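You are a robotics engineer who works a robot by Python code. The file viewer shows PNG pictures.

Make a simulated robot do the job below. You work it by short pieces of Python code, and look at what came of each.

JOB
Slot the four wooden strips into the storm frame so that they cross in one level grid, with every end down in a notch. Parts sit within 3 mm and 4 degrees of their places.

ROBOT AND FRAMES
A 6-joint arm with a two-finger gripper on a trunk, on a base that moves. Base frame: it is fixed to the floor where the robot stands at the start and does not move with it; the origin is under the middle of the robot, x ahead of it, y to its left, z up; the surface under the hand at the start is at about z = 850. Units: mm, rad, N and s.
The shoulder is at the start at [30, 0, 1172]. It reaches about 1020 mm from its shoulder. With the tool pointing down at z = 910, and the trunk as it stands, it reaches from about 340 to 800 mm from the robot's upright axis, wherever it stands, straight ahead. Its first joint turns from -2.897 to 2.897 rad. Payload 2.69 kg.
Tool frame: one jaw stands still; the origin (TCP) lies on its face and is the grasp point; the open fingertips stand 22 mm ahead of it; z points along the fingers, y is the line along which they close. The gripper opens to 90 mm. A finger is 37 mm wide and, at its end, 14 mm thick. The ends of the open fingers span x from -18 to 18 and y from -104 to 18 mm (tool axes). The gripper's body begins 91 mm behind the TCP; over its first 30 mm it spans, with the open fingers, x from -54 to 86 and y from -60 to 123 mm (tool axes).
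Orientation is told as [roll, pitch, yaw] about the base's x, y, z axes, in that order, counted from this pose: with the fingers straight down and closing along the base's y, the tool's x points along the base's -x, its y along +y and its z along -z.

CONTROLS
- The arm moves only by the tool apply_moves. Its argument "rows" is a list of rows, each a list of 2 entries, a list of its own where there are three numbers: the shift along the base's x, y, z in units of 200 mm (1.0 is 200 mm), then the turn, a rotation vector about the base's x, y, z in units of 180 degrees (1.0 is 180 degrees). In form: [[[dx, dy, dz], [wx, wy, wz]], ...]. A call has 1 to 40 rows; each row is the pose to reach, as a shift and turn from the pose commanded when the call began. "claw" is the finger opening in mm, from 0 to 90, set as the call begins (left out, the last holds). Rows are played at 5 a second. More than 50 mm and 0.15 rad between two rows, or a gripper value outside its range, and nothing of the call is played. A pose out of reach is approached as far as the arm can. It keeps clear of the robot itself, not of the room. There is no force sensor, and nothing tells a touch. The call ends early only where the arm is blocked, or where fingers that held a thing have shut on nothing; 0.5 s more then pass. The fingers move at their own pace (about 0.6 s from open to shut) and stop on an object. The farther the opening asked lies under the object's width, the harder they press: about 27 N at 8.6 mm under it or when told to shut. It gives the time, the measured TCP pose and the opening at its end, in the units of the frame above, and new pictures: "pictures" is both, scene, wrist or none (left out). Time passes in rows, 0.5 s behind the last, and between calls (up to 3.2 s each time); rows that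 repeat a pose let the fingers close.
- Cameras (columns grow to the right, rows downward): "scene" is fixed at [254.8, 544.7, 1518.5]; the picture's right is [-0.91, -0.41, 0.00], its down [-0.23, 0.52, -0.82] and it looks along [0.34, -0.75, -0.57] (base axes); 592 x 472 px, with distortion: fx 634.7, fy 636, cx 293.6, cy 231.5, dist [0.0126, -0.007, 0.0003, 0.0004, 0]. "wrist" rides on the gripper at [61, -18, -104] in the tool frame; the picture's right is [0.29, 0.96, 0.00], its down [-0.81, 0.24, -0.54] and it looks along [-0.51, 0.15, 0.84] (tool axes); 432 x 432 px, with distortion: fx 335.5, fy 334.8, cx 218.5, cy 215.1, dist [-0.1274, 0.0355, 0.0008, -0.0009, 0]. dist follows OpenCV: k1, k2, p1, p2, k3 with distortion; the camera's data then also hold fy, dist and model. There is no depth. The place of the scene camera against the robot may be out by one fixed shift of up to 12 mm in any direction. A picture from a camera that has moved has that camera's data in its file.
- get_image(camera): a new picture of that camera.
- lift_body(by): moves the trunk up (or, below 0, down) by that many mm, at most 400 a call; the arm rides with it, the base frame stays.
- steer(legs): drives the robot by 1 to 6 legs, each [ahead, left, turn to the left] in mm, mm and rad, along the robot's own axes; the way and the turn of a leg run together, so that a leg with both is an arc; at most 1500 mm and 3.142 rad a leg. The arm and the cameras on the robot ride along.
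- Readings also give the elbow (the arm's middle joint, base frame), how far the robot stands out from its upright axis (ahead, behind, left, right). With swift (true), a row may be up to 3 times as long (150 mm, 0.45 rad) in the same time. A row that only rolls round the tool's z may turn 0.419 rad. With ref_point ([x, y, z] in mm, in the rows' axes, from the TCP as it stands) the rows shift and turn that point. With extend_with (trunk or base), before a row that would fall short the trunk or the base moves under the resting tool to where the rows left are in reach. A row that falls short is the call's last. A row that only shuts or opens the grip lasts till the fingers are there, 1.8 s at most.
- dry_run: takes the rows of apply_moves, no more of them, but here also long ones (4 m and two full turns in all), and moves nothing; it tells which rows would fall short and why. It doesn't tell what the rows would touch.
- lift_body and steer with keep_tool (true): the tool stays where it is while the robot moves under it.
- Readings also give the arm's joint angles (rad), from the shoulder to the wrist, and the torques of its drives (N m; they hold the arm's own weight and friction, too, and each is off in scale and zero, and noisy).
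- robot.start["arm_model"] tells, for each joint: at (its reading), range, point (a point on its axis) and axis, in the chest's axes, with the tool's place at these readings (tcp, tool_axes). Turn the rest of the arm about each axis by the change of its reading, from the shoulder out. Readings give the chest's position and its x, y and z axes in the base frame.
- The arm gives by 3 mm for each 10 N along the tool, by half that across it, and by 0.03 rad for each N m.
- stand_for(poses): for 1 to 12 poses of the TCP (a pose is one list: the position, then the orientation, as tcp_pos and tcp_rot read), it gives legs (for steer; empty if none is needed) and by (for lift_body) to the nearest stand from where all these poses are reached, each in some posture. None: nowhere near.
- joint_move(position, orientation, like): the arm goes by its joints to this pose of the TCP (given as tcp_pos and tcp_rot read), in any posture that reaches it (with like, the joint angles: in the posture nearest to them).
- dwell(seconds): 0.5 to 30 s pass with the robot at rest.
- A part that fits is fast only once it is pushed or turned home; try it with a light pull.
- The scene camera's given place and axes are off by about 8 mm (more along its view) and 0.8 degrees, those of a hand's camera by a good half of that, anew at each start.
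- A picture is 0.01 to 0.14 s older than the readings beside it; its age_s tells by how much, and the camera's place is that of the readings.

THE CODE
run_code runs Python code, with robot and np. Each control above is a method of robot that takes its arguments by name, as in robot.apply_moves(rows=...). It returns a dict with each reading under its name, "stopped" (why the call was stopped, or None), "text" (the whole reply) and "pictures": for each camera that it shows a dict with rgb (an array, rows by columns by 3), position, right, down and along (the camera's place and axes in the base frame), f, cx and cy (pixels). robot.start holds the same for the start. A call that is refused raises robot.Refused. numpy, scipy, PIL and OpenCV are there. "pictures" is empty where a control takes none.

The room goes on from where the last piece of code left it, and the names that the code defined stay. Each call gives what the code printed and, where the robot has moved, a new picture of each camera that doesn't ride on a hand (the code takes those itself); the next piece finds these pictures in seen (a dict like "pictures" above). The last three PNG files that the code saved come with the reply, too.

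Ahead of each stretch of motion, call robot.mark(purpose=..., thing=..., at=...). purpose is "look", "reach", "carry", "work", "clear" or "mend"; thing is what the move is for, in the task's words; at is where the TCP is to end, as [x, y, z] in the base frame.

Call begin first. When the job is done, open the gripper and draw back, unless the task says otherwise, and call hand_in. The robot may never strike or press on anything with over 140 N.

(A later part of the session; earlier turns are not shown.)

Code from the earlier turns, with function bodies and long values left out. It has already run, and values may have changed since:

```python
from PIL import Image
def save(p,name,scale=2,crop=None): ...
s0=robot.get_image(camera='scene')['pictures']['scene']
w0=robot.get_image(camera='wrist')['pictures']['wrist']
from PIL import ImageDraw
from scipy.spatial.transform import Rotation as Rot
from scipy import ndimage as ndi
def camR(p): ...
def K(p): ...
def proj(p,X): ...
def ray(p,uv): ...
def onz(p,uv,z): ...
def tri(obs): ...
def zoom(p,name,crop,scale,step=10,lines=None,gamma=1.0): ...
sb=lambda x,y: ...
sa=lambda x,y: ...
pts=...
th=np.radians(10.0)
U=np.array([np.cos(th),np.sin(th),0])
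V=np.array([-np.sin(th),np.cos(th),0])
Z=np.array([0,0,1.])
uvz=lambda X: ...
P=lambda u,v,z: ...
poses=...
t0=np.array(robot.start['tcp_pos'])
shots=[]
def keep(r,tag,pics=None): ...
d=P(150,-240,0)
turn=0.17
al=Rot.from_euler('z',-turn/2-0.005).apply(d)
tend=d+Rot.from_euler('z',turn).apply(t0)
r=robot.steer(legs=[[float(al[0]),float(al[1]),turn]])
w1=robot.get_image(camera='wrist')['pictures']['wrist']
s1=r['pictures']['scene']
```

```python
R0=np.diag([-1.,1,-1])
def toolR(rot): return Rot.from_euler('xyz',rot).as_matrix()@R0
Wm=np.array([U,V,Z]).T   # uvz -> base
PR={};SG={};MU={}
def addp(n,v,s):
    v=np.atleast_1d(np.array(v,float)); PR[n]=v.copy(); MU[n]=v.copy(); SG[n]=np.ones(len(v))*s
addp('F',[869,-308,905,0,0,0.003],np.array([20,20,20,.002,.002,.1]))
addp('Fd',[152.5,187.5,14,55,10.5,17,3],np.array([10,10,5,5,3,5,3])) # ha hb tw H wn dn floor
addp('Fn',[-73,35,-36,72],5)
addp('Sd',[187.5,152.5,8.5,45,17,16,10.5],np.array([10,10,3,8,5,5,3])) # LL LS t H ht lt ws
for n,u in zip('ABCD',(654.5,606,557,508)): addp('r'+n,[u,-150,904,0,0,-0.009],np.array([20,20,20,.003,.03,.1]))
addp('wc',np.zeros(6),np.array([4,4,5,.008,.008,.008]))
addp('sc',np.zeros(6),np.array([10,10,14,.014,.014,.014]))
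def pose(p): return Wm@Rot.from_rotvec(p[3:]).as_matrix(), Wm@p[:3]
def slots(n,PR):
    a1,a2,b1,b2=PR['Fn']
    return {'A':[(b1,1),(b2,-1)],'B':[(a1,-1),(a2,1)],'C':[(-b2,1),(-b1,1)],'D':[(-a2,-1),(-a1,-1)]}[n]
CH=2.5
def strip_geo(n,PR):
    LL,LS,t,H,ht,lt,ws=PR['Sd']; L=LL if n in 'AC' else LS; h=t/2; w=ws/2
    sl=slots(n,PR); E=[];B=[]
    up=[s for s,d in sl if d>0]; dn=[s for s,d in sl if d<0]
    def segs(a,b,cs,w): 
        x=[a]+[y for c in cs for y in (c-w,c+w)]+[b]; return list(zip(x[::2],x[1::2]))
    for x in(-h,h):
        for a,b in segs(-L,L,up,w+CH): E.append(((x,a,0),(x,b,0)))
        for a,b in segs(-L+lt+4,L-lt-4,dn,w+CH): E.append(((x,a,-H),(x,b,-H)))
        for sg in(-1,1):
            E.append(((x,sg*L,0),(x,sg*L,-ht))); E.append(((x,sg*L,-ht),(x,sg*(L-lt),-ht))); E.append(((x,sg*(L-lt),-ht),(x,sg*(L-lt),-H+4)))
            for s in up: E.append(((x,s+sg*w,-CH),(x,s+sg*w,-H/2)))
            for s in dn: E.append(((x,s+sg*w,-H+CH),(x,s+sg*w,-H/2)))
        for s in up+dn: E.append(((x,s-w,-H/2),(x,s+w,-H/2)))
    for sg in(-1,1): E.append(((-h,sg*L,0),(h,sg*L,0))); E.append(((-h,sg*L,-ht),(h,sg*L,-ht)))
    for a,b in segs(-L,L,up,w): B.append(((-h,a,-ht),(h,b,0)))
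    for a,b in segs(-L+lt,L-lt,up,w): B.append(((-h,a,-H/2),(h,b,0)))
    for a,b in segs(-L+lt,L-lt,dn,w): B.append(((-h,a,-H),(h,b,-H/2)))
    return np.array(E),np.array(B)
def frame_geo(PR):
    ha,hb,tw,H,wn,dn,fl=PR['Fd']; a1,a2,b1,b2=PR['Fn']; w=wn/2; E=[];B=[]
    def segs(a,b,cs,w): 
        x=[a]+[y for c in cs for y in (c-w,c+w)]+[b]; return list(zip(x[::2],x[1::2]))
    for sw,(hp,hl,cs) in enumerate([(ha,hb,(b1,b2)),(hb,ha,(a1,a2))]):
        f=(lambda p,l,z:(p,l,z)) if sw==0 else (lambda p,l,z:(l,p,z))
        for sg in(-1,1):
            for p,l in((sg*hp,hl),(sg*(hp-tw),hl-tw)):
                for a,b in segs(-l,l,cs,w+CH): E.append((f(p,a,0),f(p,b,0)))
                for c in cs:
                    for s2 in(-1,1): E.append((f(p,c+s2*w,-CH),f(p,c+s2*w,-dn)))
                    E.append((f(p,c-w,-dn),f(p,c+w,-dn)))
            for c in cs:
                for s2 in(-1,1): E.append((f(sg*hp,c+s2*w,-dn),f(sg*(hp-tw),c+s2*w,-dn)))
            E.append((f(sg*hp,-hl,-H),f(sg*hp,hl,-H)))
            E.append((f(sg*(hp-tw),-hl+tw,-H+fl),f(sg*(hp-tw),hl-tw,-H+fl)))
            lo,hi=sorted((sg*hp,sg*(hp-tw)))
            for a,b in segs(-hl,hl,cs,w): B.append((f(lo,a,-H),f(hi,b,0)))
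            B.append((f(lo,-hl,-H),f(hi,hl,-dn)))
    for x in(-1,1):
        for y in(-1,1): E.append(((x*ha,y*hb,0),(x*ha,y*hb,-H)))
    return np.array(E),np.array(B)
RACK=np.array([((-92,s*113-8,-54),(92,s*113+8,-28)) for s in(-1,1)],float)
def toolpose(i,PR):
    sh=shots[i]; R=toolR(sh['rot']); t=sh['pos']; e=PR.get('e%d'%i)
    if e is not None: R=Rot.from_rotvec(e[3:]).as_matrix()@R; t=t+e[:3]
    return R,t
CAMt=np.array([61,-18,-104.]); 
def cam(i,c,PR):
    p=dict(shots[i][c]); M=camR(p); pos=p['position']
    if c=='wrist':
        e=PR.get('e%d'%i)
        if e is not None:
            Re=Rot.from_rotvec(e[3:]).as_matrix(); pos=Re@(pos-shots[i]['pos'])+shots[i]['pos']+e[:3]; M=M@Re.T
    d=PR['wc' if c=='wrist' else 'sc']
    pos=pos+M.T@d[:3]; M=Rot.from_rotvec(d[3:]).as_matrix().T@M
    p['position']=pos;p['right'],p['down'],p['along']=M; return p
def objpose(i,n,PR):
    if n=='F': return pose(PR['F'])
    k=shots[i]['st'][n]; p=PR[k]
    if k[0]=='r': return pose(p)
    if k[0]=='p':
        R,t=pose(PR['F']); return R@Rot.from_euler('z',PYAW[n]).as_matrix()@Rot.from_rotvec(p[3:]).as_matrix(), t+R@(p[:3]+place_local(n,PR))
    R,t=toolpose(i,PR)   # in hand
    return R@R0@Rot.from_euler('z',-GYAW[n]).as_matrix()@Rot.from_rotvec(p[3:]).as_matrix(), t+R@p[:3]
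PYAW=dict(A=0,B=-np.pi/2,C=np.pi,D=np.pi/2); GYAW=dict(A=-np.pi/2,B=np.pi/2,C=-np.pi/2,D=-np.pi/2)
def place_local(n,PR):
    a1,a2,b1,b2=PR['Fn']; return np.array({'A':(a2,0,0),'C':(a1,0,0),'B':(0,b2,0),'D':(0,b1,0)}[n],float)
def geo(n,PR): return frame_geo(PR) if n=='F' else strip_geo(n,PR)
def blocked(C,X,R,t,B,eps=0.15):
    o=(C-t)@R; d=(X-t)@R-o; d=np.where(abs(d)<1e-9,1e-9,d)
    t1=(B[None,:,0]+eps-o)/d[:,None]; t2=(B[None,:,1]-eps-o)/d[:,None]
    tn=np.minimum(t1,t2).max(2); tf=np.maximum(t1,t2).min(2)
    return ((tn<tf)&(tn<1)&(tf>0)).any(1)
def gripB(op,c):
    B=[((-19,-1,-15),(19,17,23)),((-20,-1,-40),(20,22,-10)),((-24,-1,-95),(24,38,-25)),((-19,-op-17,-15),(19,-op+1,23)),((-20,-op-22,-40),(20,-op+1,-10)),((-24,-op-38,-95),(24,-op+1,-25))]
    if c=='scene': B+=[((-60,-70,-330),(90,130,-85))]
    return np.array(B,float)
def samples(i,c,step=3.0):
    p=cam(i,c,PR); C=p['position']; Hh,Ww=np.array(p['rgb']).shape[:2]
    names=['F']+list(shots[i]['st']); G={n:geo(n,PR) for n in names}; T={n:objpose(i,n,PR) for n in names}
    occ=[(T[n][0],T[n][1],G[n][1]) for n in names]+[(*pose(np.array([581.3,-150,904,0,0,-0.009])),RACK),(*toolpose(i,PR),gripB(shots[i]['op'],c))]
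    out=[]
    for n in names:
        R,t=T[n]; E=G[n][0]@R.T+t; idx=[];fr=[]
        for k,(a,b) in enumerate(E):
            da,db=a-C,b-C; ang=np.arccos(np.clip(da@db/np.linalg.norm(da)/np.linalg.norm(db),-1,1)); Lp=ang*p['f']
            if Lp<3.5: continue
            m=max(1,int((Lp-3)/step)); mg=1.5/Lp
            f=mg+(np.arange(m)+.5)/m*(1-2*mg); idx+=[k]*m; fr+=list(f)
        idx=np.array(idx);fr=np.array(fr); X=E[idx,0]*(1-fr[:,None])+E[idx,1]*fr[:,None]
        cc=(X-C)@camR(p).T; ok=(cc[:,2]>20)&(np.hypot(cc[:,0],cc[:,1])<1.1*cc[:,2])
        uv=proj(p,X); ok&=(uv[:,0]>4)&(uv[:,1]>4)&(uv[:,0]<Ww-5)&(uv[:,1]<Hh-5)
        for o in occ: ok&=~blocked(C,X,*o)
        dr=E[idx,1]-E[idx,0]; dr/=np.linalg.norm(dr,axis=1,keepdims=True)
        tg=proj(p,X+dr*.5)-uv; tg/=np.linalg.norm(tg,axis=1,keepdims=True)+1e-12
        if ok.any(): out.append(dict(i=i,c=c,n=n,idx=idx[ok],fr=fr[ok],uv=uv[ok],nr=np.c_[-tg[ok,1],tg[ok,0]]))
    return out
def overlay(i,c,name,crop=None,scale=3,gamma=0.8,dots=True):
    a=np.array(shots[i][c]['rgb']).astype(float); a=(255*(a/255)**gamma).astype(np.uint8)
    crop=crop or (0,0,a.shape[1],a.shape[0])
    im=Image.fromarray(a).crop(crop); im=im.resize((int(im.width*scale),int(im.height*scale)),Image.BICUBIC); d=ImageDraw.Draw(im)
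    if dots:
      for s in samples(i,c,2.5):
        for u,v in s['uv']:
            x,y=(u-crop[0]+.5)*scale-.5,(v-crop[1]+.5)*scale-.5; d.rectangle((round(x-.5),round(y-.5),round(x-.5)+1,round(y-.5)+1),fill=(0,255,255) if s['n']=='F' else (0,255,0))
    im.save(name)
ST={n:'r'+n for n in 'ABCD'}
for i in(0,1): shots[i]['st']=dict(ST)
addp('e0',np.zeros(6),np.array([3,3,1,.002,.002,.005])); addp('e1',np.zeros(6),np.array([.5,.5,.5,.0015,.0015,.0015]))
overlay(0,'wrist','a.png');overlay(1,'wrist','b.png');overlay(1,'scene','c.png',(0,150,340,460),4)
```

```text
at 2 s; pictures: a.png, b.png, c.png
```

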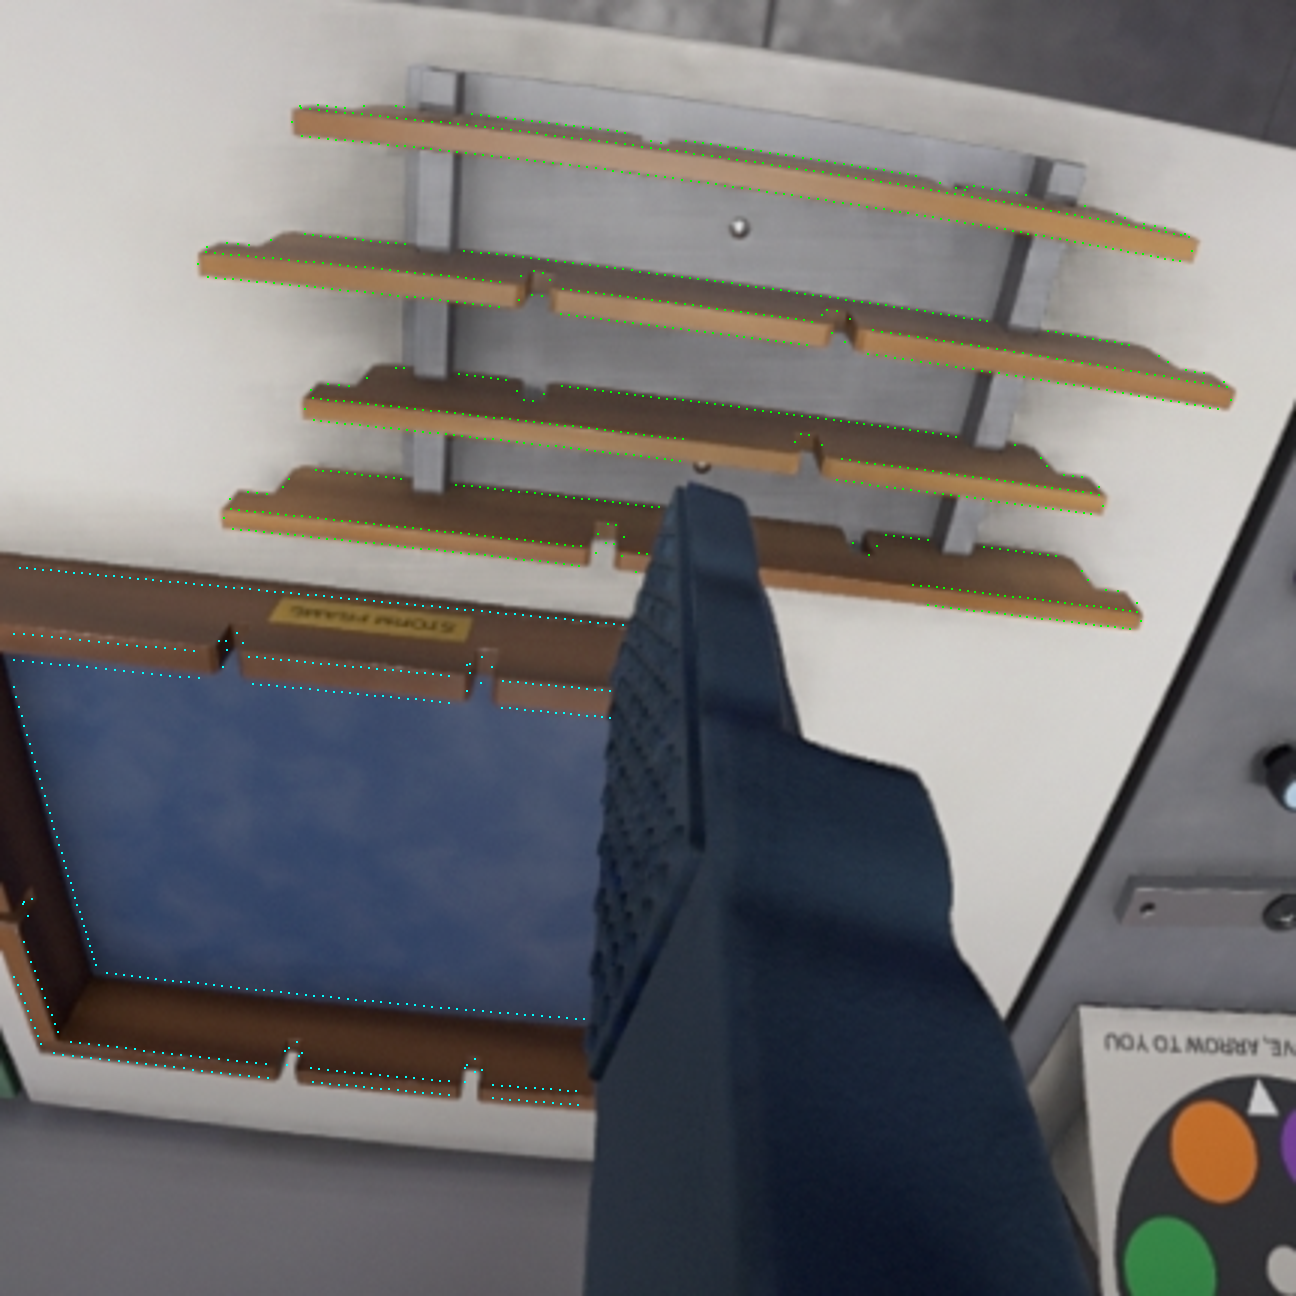

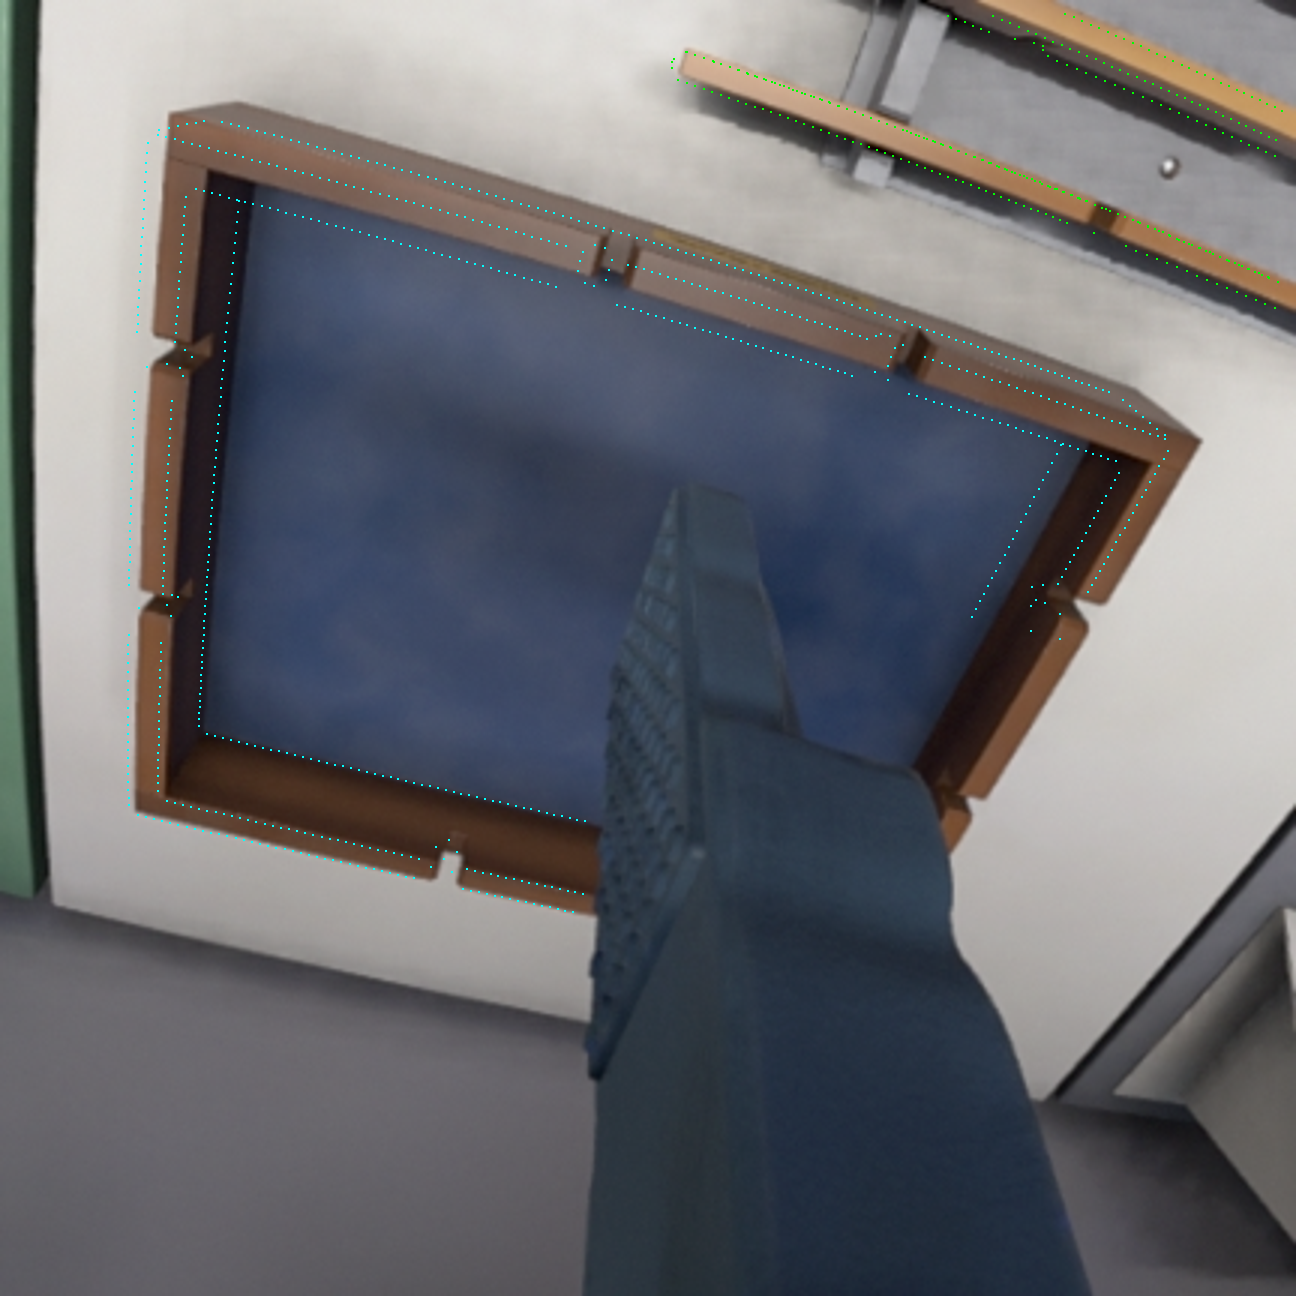

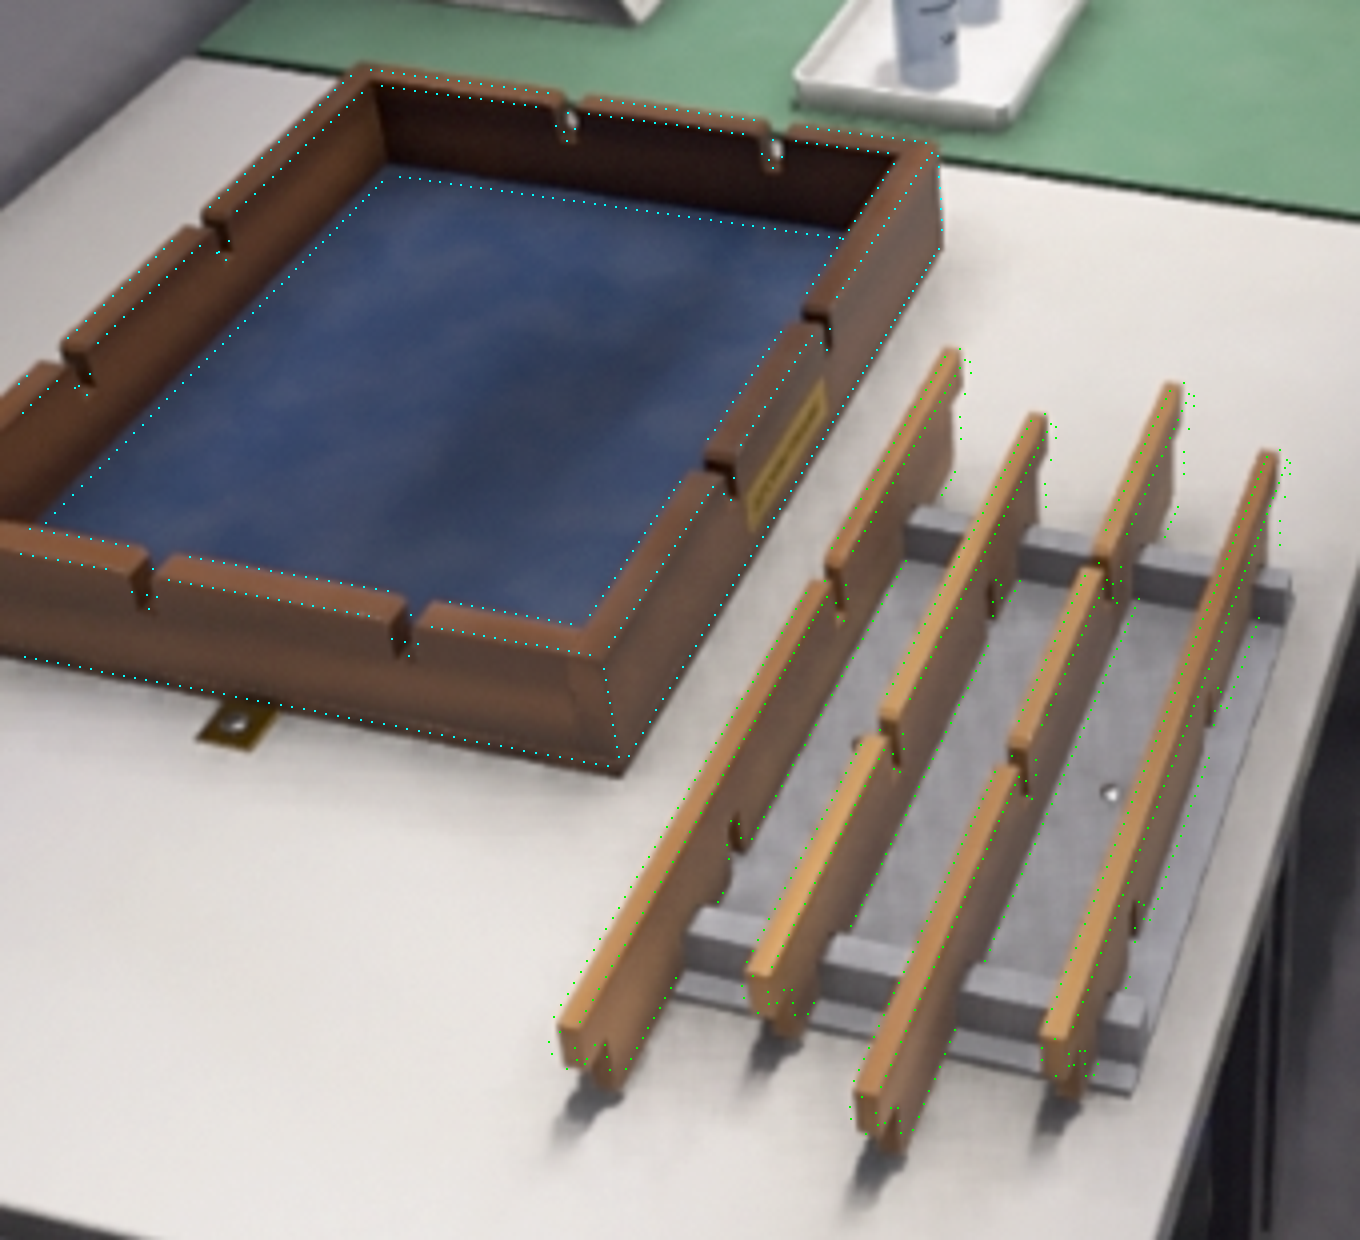

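```python
def match(s,rad,thr=5):
    sh=shots[s['i']]; key='_im'+s['c']
    if key not in sh:
        a=np.array(sh[s['c']]['rgb']).astype(float); sh[key]=[ndi.spline_filter(ndi.gaussian_filter(a[...,k],0.5)) for k in range(3)]
    ts=np.arange(-rad-1,rad+1.01,.125); tg=np.c_[s['nr'][:,1],-s['nr'][:,0]]; prof=0
    for o in(-1,0,1):
        Q=s['uv'][:,None]+ts[None,:,None]*s['nr'][:,None]+o*tg[:,None]
        prof=prof+np.stack([ndi.map_coordinates(im,[Q[...,1],Q[...,0]],order=3,prefilter=False,mode='nearest') for im in sh[key]],-1)/3
    g=np.linalg.norm(np.gradient(prof,.125,axis=1),axis=2)
    pk=np.zeros_like(g,bool); pk[:,1:-1]=(g[:,1:-1]>=g[:,:-2])&(g[:,1:-1]>g[:,2:]); pk&=(abs(ts)<=rad)[None]&(g>thr)
    sc=np.where(pk,np.sqrt(g)*np.exp(-.5*(ts/(rad*.7))**2),0); j=np.clip(sc.argmax(1),1,len(ts)-2); n=np.arange(len(j)); ok=sc.max(1)>0
    a,b,c=g[n,j-1],g[n,j],g[n,j+1]; off=ts[j]+.125*.5*(a-c)/np.minimum(a-2*b+c,-1e-9)
    o=dict(s)
    for k in('idx','fr','uv','nr'): o[k]=s[k][ok]
    o['m']=(s['uv']+off[:,None]*s['nr'])[ok]; o['w']=np.clip(b[ok]/30,.25,1); return o
def resid(PR,obs,man=(),split=False):
    G={};C={};out=[]
    for s in obs:
        n=s['n'];k=(s['i'],s['c'])
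        if n not in G: G[n]=geo(n,PR)[0]
        if k not in C: C[k]=cam(*k,PR)
        R,t=objpose(s['i'],n,PR); E=G[n][s['idx']]; f=s['fr'][:,None]; X=(E[:,0]*(1-f)+E[:,1]*f)@R.T+t
        e=((proj(C[k],X)-s['m'])*s['nr']).sum(1)
        out.append(e if split else e*s['w']/0.6)
    for i,c,n,fn,uv in man:
        R,t=objpose(i,n,PR); out.append((proj(cam(i,c,PR),R@np.array(fn(PR))+t)[0]-uv)/.7)
    return out if split else np.concatenate(out)
def solve(obs,free,man=(),its=4,cs=1.0):
    global COV
    sz=[len(PR[k]) for k in free]; sg=np.concatenate([SG[k] for k in free]); mu=np.concatenate([MU[k] for k in free])
    def un(x):
        Q=dict(PR); Q.update(zip(free,np.split(mu+x*sg,np.cumsum(sz)[:-1]))); return Q
    x=(np.concatenate([PR[k] for k in free])-mu)/sg
    for it in range(its):
        r=resid(un(x),obs,man)
        if it%2==0: J=np.stack([(resid(un(x+1e-4*e),obs,man)-r)/1e-4 for e in np.eye(len(x))],1)
        w=1/(1+(r/cs)**2); A=J.T@(J*w[:,None])+np.eye(len(x)); x=x-np.linalg.solve(A,J.T@(w*r)+x)
    PR.update(un(x)); sd=np.sqrt(np.diag(np.linalg.inv(A)))*sg; COV=dict(zip(free,np.split(sd,np.cumsum(sz)[:-1])))
def fit(views,free,rads=(3,2,1.5),only=None,show=True):
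    for rad in rads:
        obs=[match(s,rad) for v in views for s in samples(*v) if only is None or s['n'] in only]; obs=[o for o in obs if len(o['idx'])]
        solve(obs,free,cs=rad/2.5)
    if show:
        es=resid(PR,obs,split=True); print(' '.join('%d%s:%s n%d %.2f|'%(o['i'],o['c'][0],o['n'],len(e),np.median(abs(e))) for o,e in zip(obs,es)))
    return obs
def showp(ks):
    for k in ks:
        m=np.array([1,1,1,1e3,1e3,1e3]) if len(PR[k])==6 else 1
        print(k,PR[k]*m,'+-',COV[k]*m if k in COV else '')
w3=lambda x,y:np.array([x/3-.5,y/3-.5]); s4=lambda x,y:np.array([x/4-.5,150+y/4-.5])
cor=lambda a,b,z:(lambda P:(a*P['Fd'][0],b*P['Fd'][1],-z*P['Fd'][3]))
na=lambda k,b:(lambda P:(P['Fn'][k],b*P['Fd'][1],0)); nb=lambda k,a:(lambda P:(a*P['Fd'][0],P['Fn'][2+k],0))
en=lambda n,s:(lambda P:(0,s*P['Sd'][0 if n in 'AC' else 1],0))
man=[(1,'wrist','F',f,w3(*uv)) for f,uv in [(cor(-1,-1,0),(169,114)),(cor(-1,1,0),(1201,440)),(cor(1,-1,0),(135,810)),(cor(-1,-1,1),(240,101)),(cor(-1,1,1),(1137,387)),(na(0,1),(1098,617)),(na(1,1),(976,805)),(nb(0,1),(447,884)),(na(0,-1),(152,349)),(na(1,-1),(140,600))]]
man+=[(1,'wrist','A',en('A',-1),w3(683,62))]
man+=[(1,'scene','F',f,s4(*uv)) for f,uv in [(cor(1,-1,0),(360,62)),(cor(-1,-1,0),(936,145)),(cor(-1,1,0),(602,660)),(cor(-1,1,1),(622,776)),(na(0,1),(404,624)),(na(1,1),(141,575))]]
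man+=[(0,'wrist','F',f,w3(*uv)) for f,uv in [(cor(1,-1,0),(39,1052)),(nb(0,1),(288,1081)),(nb(1,1),(469,1099))]]
for n in 'ABCD':
    for s,ch in((-1,'-'),(1,'+')): man+=[(1,'scene',n,en(n,s),pts[n+ch][0]),(0,'wrist',n,en(n,s),np.array(pts[n+ch][1]))]
free=list(PR)
solve([],free,man,its=8,cs=100)
fit([(0,'wrist'),(1,'wrist'),(1,'scene')],free,(3,2,1.5,1.5)); showp(free)
overlay(0,'wrist','a.png');overlay(1,'wrist','b.png');overlay(1,'scene','c.png',(0,150,340,460),4)
```

```text
0w:F n368 0.10| 0w:A n199 0.09| 0w:B n206 0.08| 0w:C n280 0.11| 0w:D n240 0.14| 1w:F n667 0.11| 1w:A n118 0.16| 1w:B n77 0.04| 1s:F n488 0.09| 1s:A n179 0.06| 1s:B n148 0.06| 1s:C n175 0.07| 1s:D n153 0.07|
F [ 859.17 -301.53  909.95   -0.09   -0.43   -3.77] +- [4.08 3.81 4.64 1.46 1.83 5.57]
Fd [151.35 185.71  13.9   59.06   9.23  20.58   9.98] +- [1.34 1.63 0.14 0.55 0.39 0.44 0.25]
Fn [-70.91  35.39 -37.29  69.35] +- [0.7  0.57 0.41 0.67]
Sd [185.07 150.97   7.88  49.46  19.22  14.44   9.12] +- [1.64 1.35 0.08 0.55 0.49 0.38 0.48]
rA [ 651.09 -150.03  905.66   -0.53   -0.11   -4.23] +- [3.6  3.56 4.63 1.8  4.05 5.6 ]
rB [ 602.78 -149.83  905.86    0.13   -2.24   -3.6 ] +- [3.64 3.57 4.63 2.15 2.92 5.62]
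rC [ 554.56 -149.51  905.9     0.35   -0.5    -3.74] +- [3.71 3.6  4.65 2.22 3.04 5.59]
rD [ 506.45 -149.33  905.77    0.38    3.88   -3.53] +- [3.84 3.66 4.66 2.47 2.85 5.58]
wc [ 0.01 -1.16  2.33  3.04  1.21 -2.71] +- [3.58 3.47 4.13 2.32 3.43 4.83]
sc [-3.54 -9.57 -3.03 -9.11  7.88 -3.98] +- [5.42 4.12 8.1  1.49 4.69 3.59]
e0 [-0.83  0.8  -0.46 -0.81 -1.37  1.68] +- [1.82 1.65 0.61 1.53 1.36 1.56]
e1 [ 0.02 -0.02  0.08  0.26  0.91 -0.05] +- [0.5  0.5  0.46 1.31 1.25 1.43]
at 2 s; pictures: a.png, b.png, c.png
```

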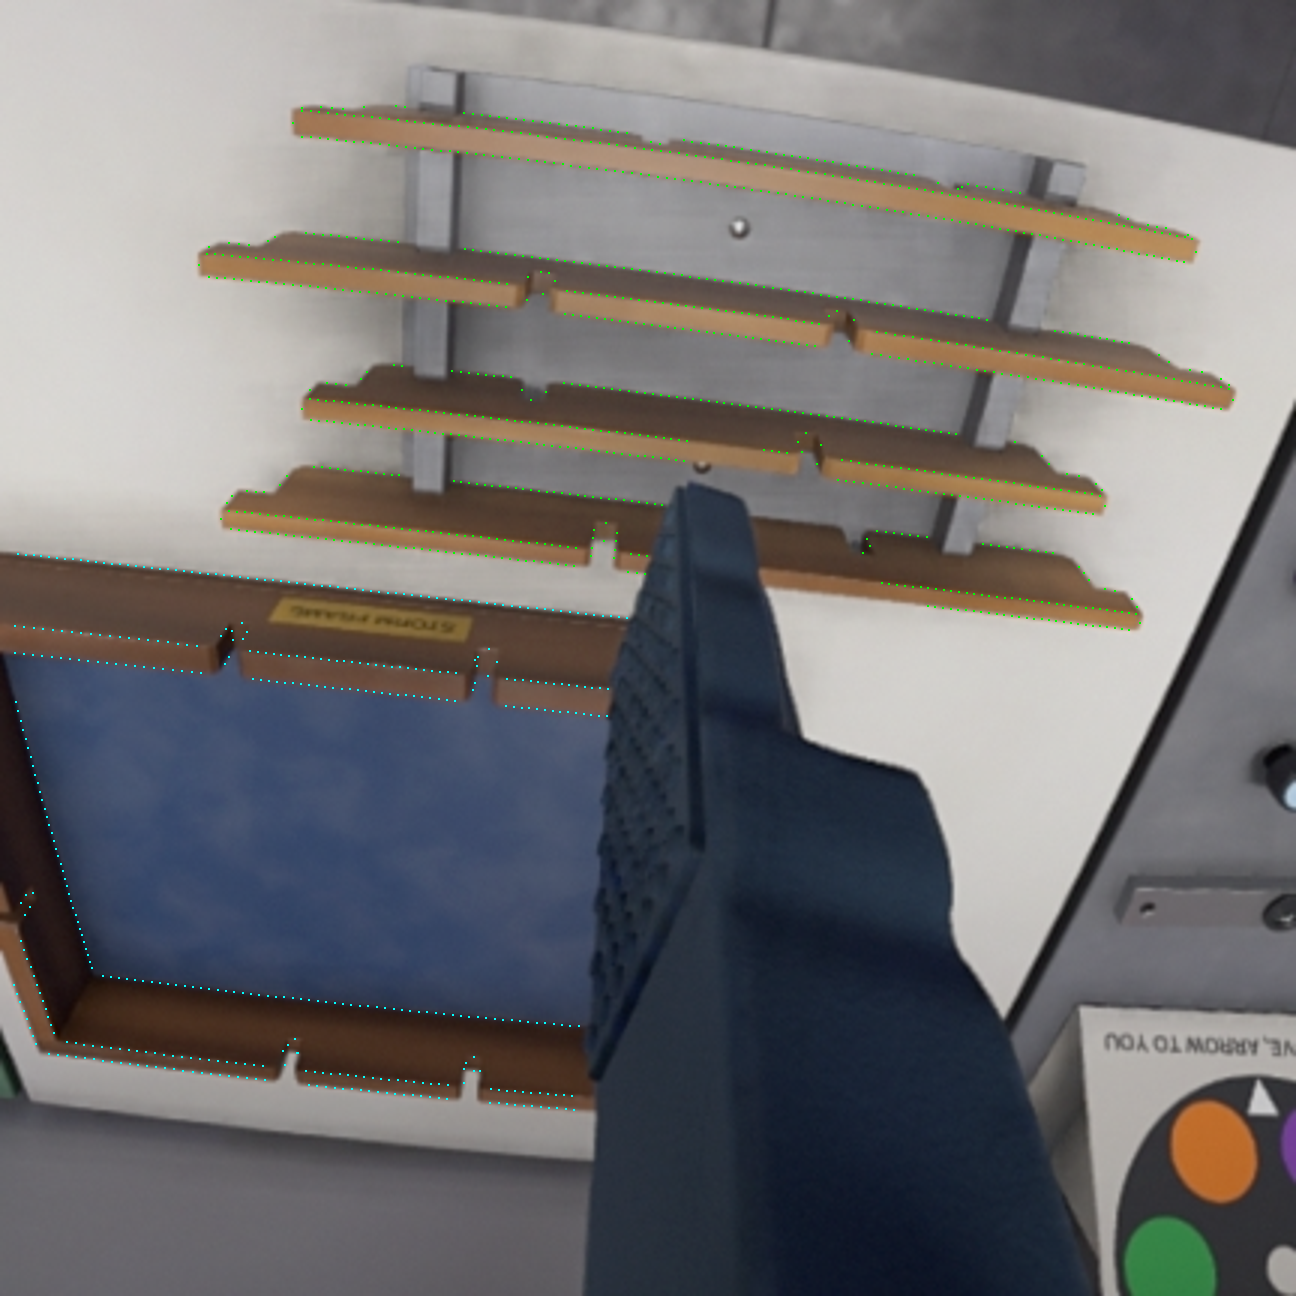

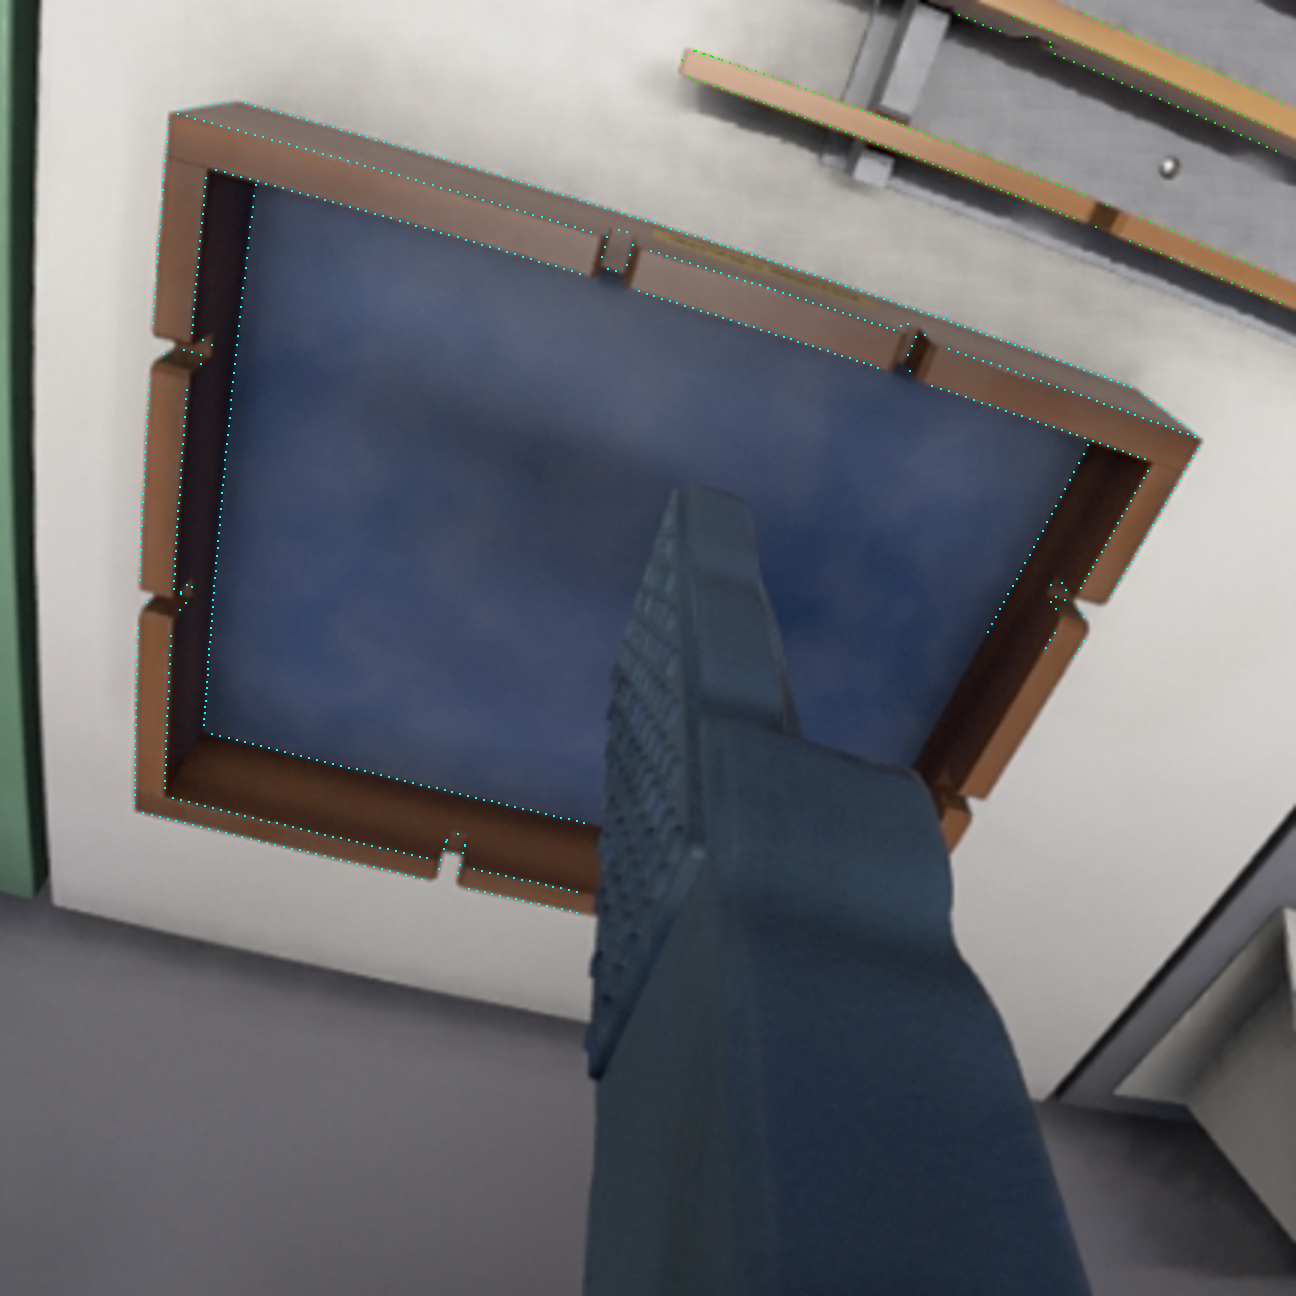

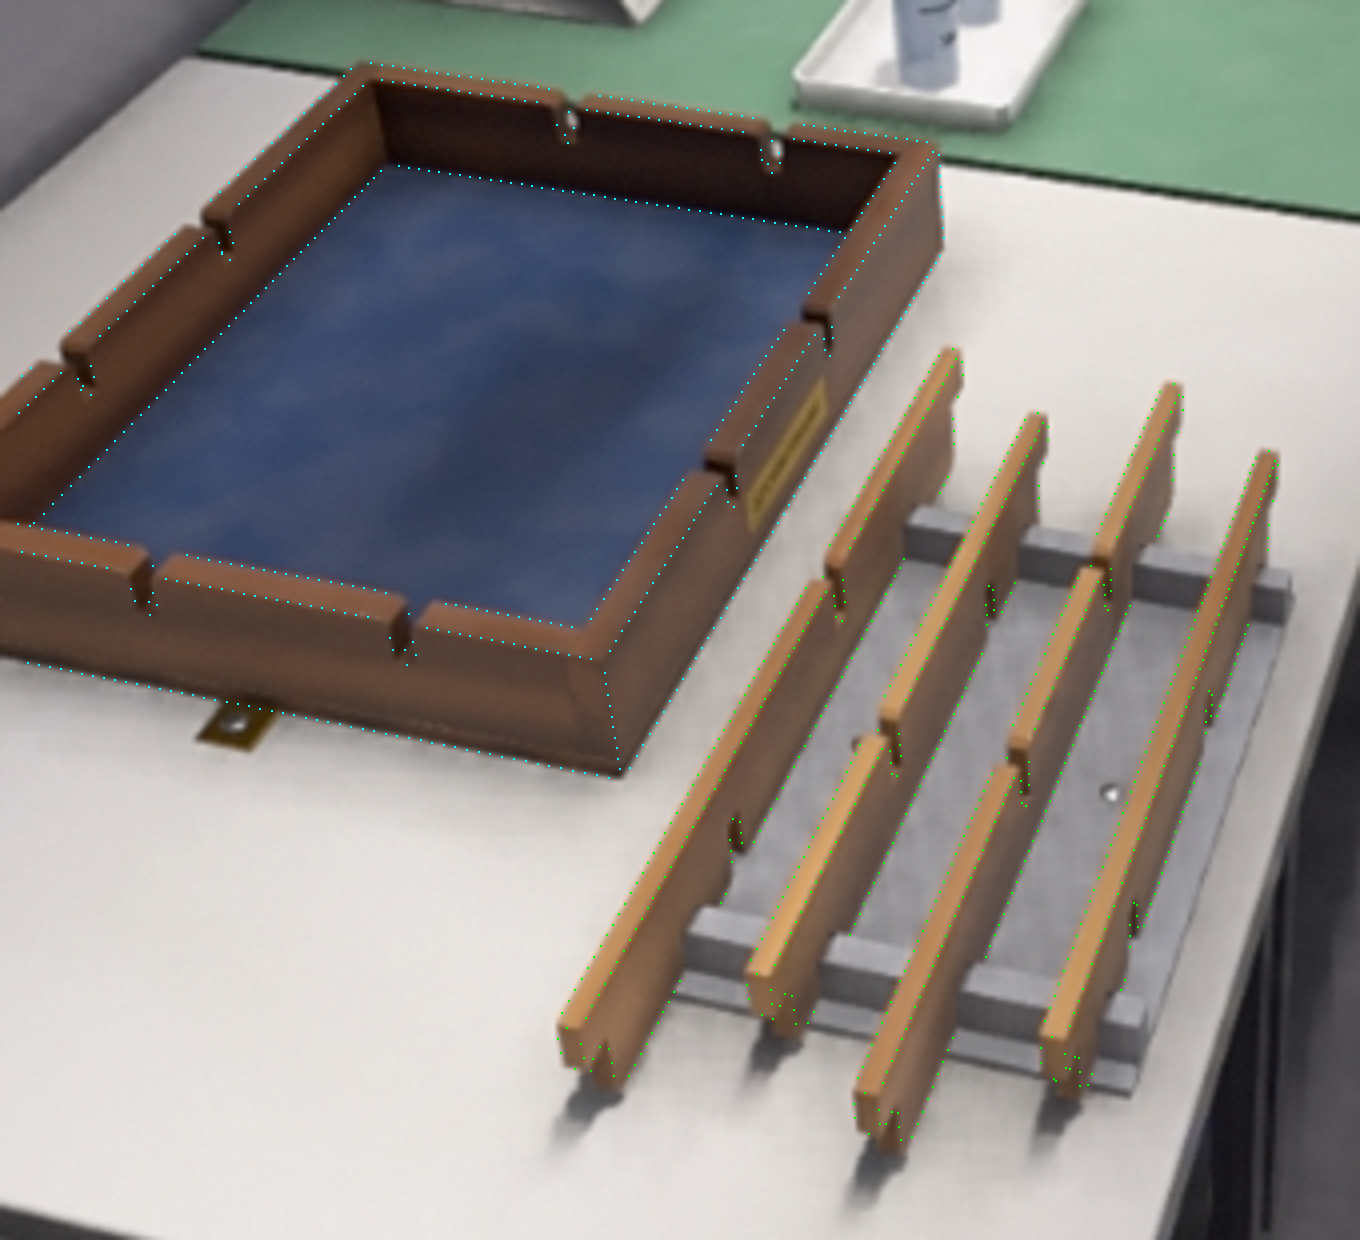

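```python
from scipy.interpolate import BSpline
CMD=dict(p=shots[1]['pos'].copy(),R=Rot.from_euler('xyz',shots[1]['rot']))
Ry=lambda a:Rot.from_euler('z',a)
def plan(ctrl,vmax=42,wmax=.135,ramp=3,nmin=2):
    # ctrl: list of (pos, rotvec relative to the commanded pose); B-spline control polygon from the present pose
    C=np.array([np.zeros(6)]+[np.r_[np.array(p)-CMD['p'],w] for p,w in ctrl]); k=min(2,len(C)-1)
    kn=np.r_[[0]*k,np.linspace(0,1,len(C)-k+1),[1]*k]; s=np.linspace(0,1,2001); X=BSpline(kn,C,k)(s); d=np.diff(X,axis=0)
    L=np.r_[0,np.cumsum(np.maximum(np.linalg.norm(d[:,:3],axis=1)/vmax,np.linalg.norm(d[:,3:],axis=1)/wmax)+1e-12)]
    n=nmin
    while True:
        j=np.arange(n)+.5; v=np.minimum(1,np.minimum(j,n-j)/ramp)
        if v.sum()>=L[-1]: break
        n+=1
    l=np.cumsum(v)/v.sum()*L[-1]; return np.stack([np.interp(l,L,X[:,c]) for c in range(6)],1)
def torows(X): return [[[float(a) for a in x[:3]/200],[float(a) for a in x[3:]/np.pi]] for x in X]
ESG=np.array([.4,.4,.4,.0015,.0015,.0015])
def play(X,tag,claw=None):
    kw={} if claw is None else dict(claw=claw)
    r=robot.apply_moves(rows=torows(X),**kw)
    CMD['p']=CMD['p']+X[-1,:3]; CMD['R']=Rot.from_rotvec(X[-1,3:])*CMD['R']
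    if r['stopped']: print(r['text'])
    a=robot.get_image(camera='scene'); b=robot.get_image(camera='wrist'); 
    print('rows',len(X),'end reading',uvz(r['tcp_pos'])[0],r['tcp_rot'])
    rr=dict(r); rr.update({k:v for k,v in b.items() if k in('tcp_pos','tcp_rot','opening','joint angles','joint torques')})
    d=keep(rr,tag,dict(scene=a['pictures']['scene'],wrist=b['pictures']['wrist'])); d['st']=dict(ST); d['cmd']=(CMD['p'].copy(),CMD['R']); d['r']=r; i=len(shots)-1
    addp('e%d'%i,np.zeros(6),ESG)
    print('  cmd',uvz(CMD['p'])[0],CMD['R'].as_euler('xyz')*1e3); return i
def relrot(Rt,sign=None):
    w=(Rt*CMD['R'].inv()).as_rotvec()
    if sign and w[2]*sign<0: a=np.linalg.norm(w); w=w/a*(a-2*np.pi)
    return w
fl=lambda x:[float(a) for a in x]
DEP=6
def grasp_pose(n,off=0,dz=0):
    R,t=pose(PR['r'+n]); Rt=Ry(th+PR['r'+n][5]+GYAW[n]); y=Rt.apply([0,1,0])
    return t+y*(4+off)+Z*(dz-DEP),Rt
p,Rt=grasp_pose('C',5,62); w=relrot(Rt)
X=plan([(p+Z*70,w),(p,w)]); print(robot.dry_run(rows=torows(X))['text'])
robot.mark(purpose='reach',thing='long wooden strip with both slots up',at=fl(grasp_pose('C')[0]))
i=play(X,'overC',claw=24)
overlay(i,'wrist','a.png')
```

```text
every row is in reach
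rows 15 end reading [ 562.12 -148.67  962.6 ] [-0.004, -0.004, -1.394]
2 overC uvz [ 562.12 -148.67  962.6 ] rot [-0.004, -0.004, -1.394] op 24.1 stop None tq [0.35, -17.46, -0.29, -5.1, 0.08, -0.02, -0.07]
  cmd [ 563.56 -149.55  961.9 ] [    0.     0. -1400.]
at 6 s; pictures: scene, a.png
```

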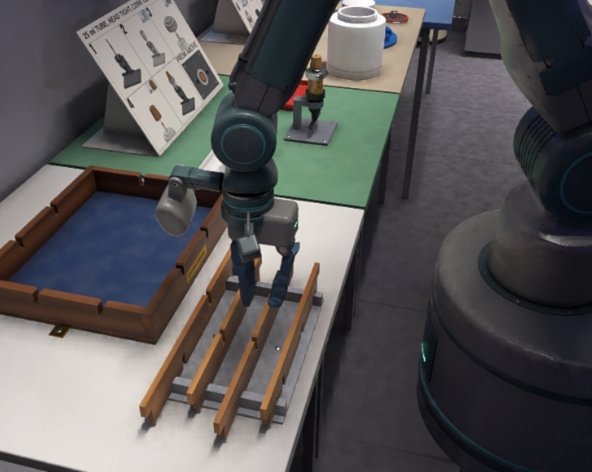

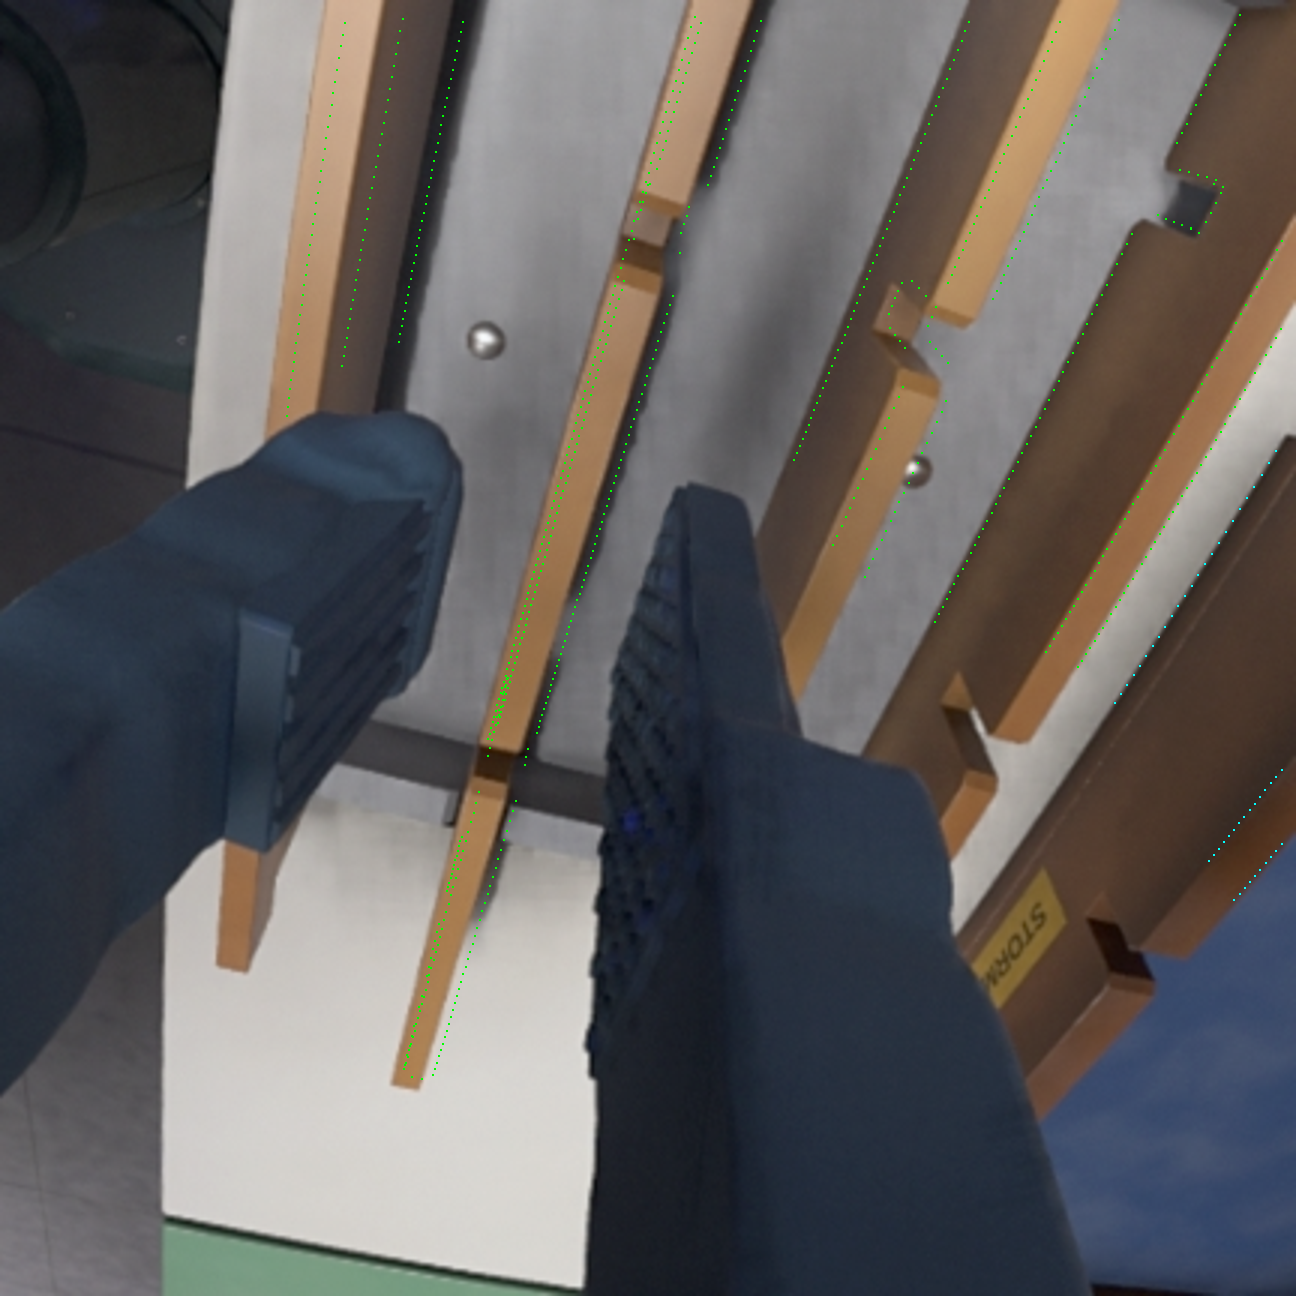

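```python
sl_=lambda n,k,z=0,x=0:(lambda P:(x*P['Sd'][2]/2,slots(n,P)[k][0],-z*P['Sd'][3]))
man2=[(2,'wrist','C',en('C',-1),w3(404,1087)),(2,'wrist','D',en('D',-1),w3(232,970)),(2,'wrist','C',sl_('C',1),w3(649,241)),(2,'wrist','A',sl_('A',1,.5,-1),w3(1209,210)),(2,'wrist','A',sl_('A',0,.5,-1),w3(951,690))]
SG['e2']=ESG*20; solve([],['e2'],man2,its=8,cs=100); fit([(2,'wrist')],['e2'],(3,2)); showp(['e2']); SG['e2']=ESG
def gripB(op,c):
    B=[((-19,-1,-24),(19,9,23)),((-20,-1,-30),(20,14,0)),((-20,-1,-95),(20,22,-22)),((-19,-op-20,-15),(19,-op+1,24)),((-20,-op-26,-40),(20,-op,-0)),((-20,-op-38,-95),(20,-op-6,-25))]
    if c=='scene': B+=[((-60,-70,-330),(90,130,-80)),((-22,-op-36,-95),(22,-op,-10)),((-22,0,-95),(22,30,-10))]
    return np.array(B,float)
VIEWS=[(0,'wrist'),(1,'wrist'),(1,'scene'),(2,'wrist')]
free=list(PR); fit(VIEWS,free,(2,1.5,1.5)); showp(free)
overlay(2,'wrist','a.png'); overlay(2,'scene','b.png',(200,200,340,340),8,gamma=.6)
```

```text
2w:F n40 0.04| 2w:A n143 0.08| 2w:B n145 0.13| 2w:C n318 0.18| 2w:D n95 0.23|
e2 [ 1.98  1.99 -3.14 -1.29 -1.57  1.25] +- [0.05 0.17 0.07 1.33 0.55 0.3 ]
0w:F n357 0.10| 0w:A n216 0.09| 0w:B n214 0.08| 0w:C n280 0.11| 0w:D n242 0.21| 1w:F n705 0.10| 1w:A n113 0.14| 1w:B n77 0.05| 1s:F n485 0.09| 1s:A n180 0.06| 1s:B n148 0.07| 1s:C n178 0.09| 1s:D n152 0.08| 2w:F n118 0.06| 2w:A n199 0.04| 2w:B n163 0.07| 2w:C n319 0.17| 2w:D n91 0.13|
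F [ 855.41 -298.91  914.17    0.22   -0.55   -3.58] +- [1.   1.06 3.96 1.21 1.35 5.53]
Fd [149.28 183.11  13.71  58.23   9.02  20.16   9.85] +- [0.5  0.59 0.08 0.25 0.3  0.33 0.2 ]
Fn [-69.95  34.68 -36.72  68.38] +- [0.39 0.35 0.23 0.31]
Sd [182.48 148.88   7.79  49.18  19.05  14.17   9.27] +- [0.65 0.56 0.04 0.29 0.45 0.36 0.18]
rA [ 650.14 -149.52  910.03    0.15   -5.5    -3.87] +- [0.59 0.69 3.93 1.6  2.96 5.55]
rB [ 602.5  -149.39  910.32    0.55   -3.58   -3.45] +- [0.67 0.89 3.94 2.08 2.11 5.57]
rC [ 555.07 -149.06  910.07    0.08    0.44   -3.77] +- [0.79 1.08 3.92 1.74 1.72 5.53]
rD [ 507.5  -148.98  910.07    1.38   -2.14   -3.23] +- [0.91 1.33 3.92 2.08 1.89 5.53]
wc [ 2.9  -1.75  2.96  2.14  2.18 -3.24] +- [0.98 2.22 3.33 1.5  3.16 4.73]
sc [ -4.32 -11.36   6.82  -9.45   7.57  -3.85] +- [4.08 3.39 3.69 1.22 4.6  3.36]
e0 [ 1.46 -0.9  -0.24 -1.14 -0.87  0.9 ] +- [0.91 1.17 0.54 1.38 1.19 1.14]
e1 [-0.07  0.03  0.26  0.4   0.99 -0.62] +- [0.49 0.49 0.44 1.26 1.2  1.1 ]
e2 [ 0.01  0.   -0.15 -0.37 -0.09  0.65] +- [0.4  0.4  0.39 1.33 1.29 1.1 ]
at 6 s; pictures: a.png, b.png
```

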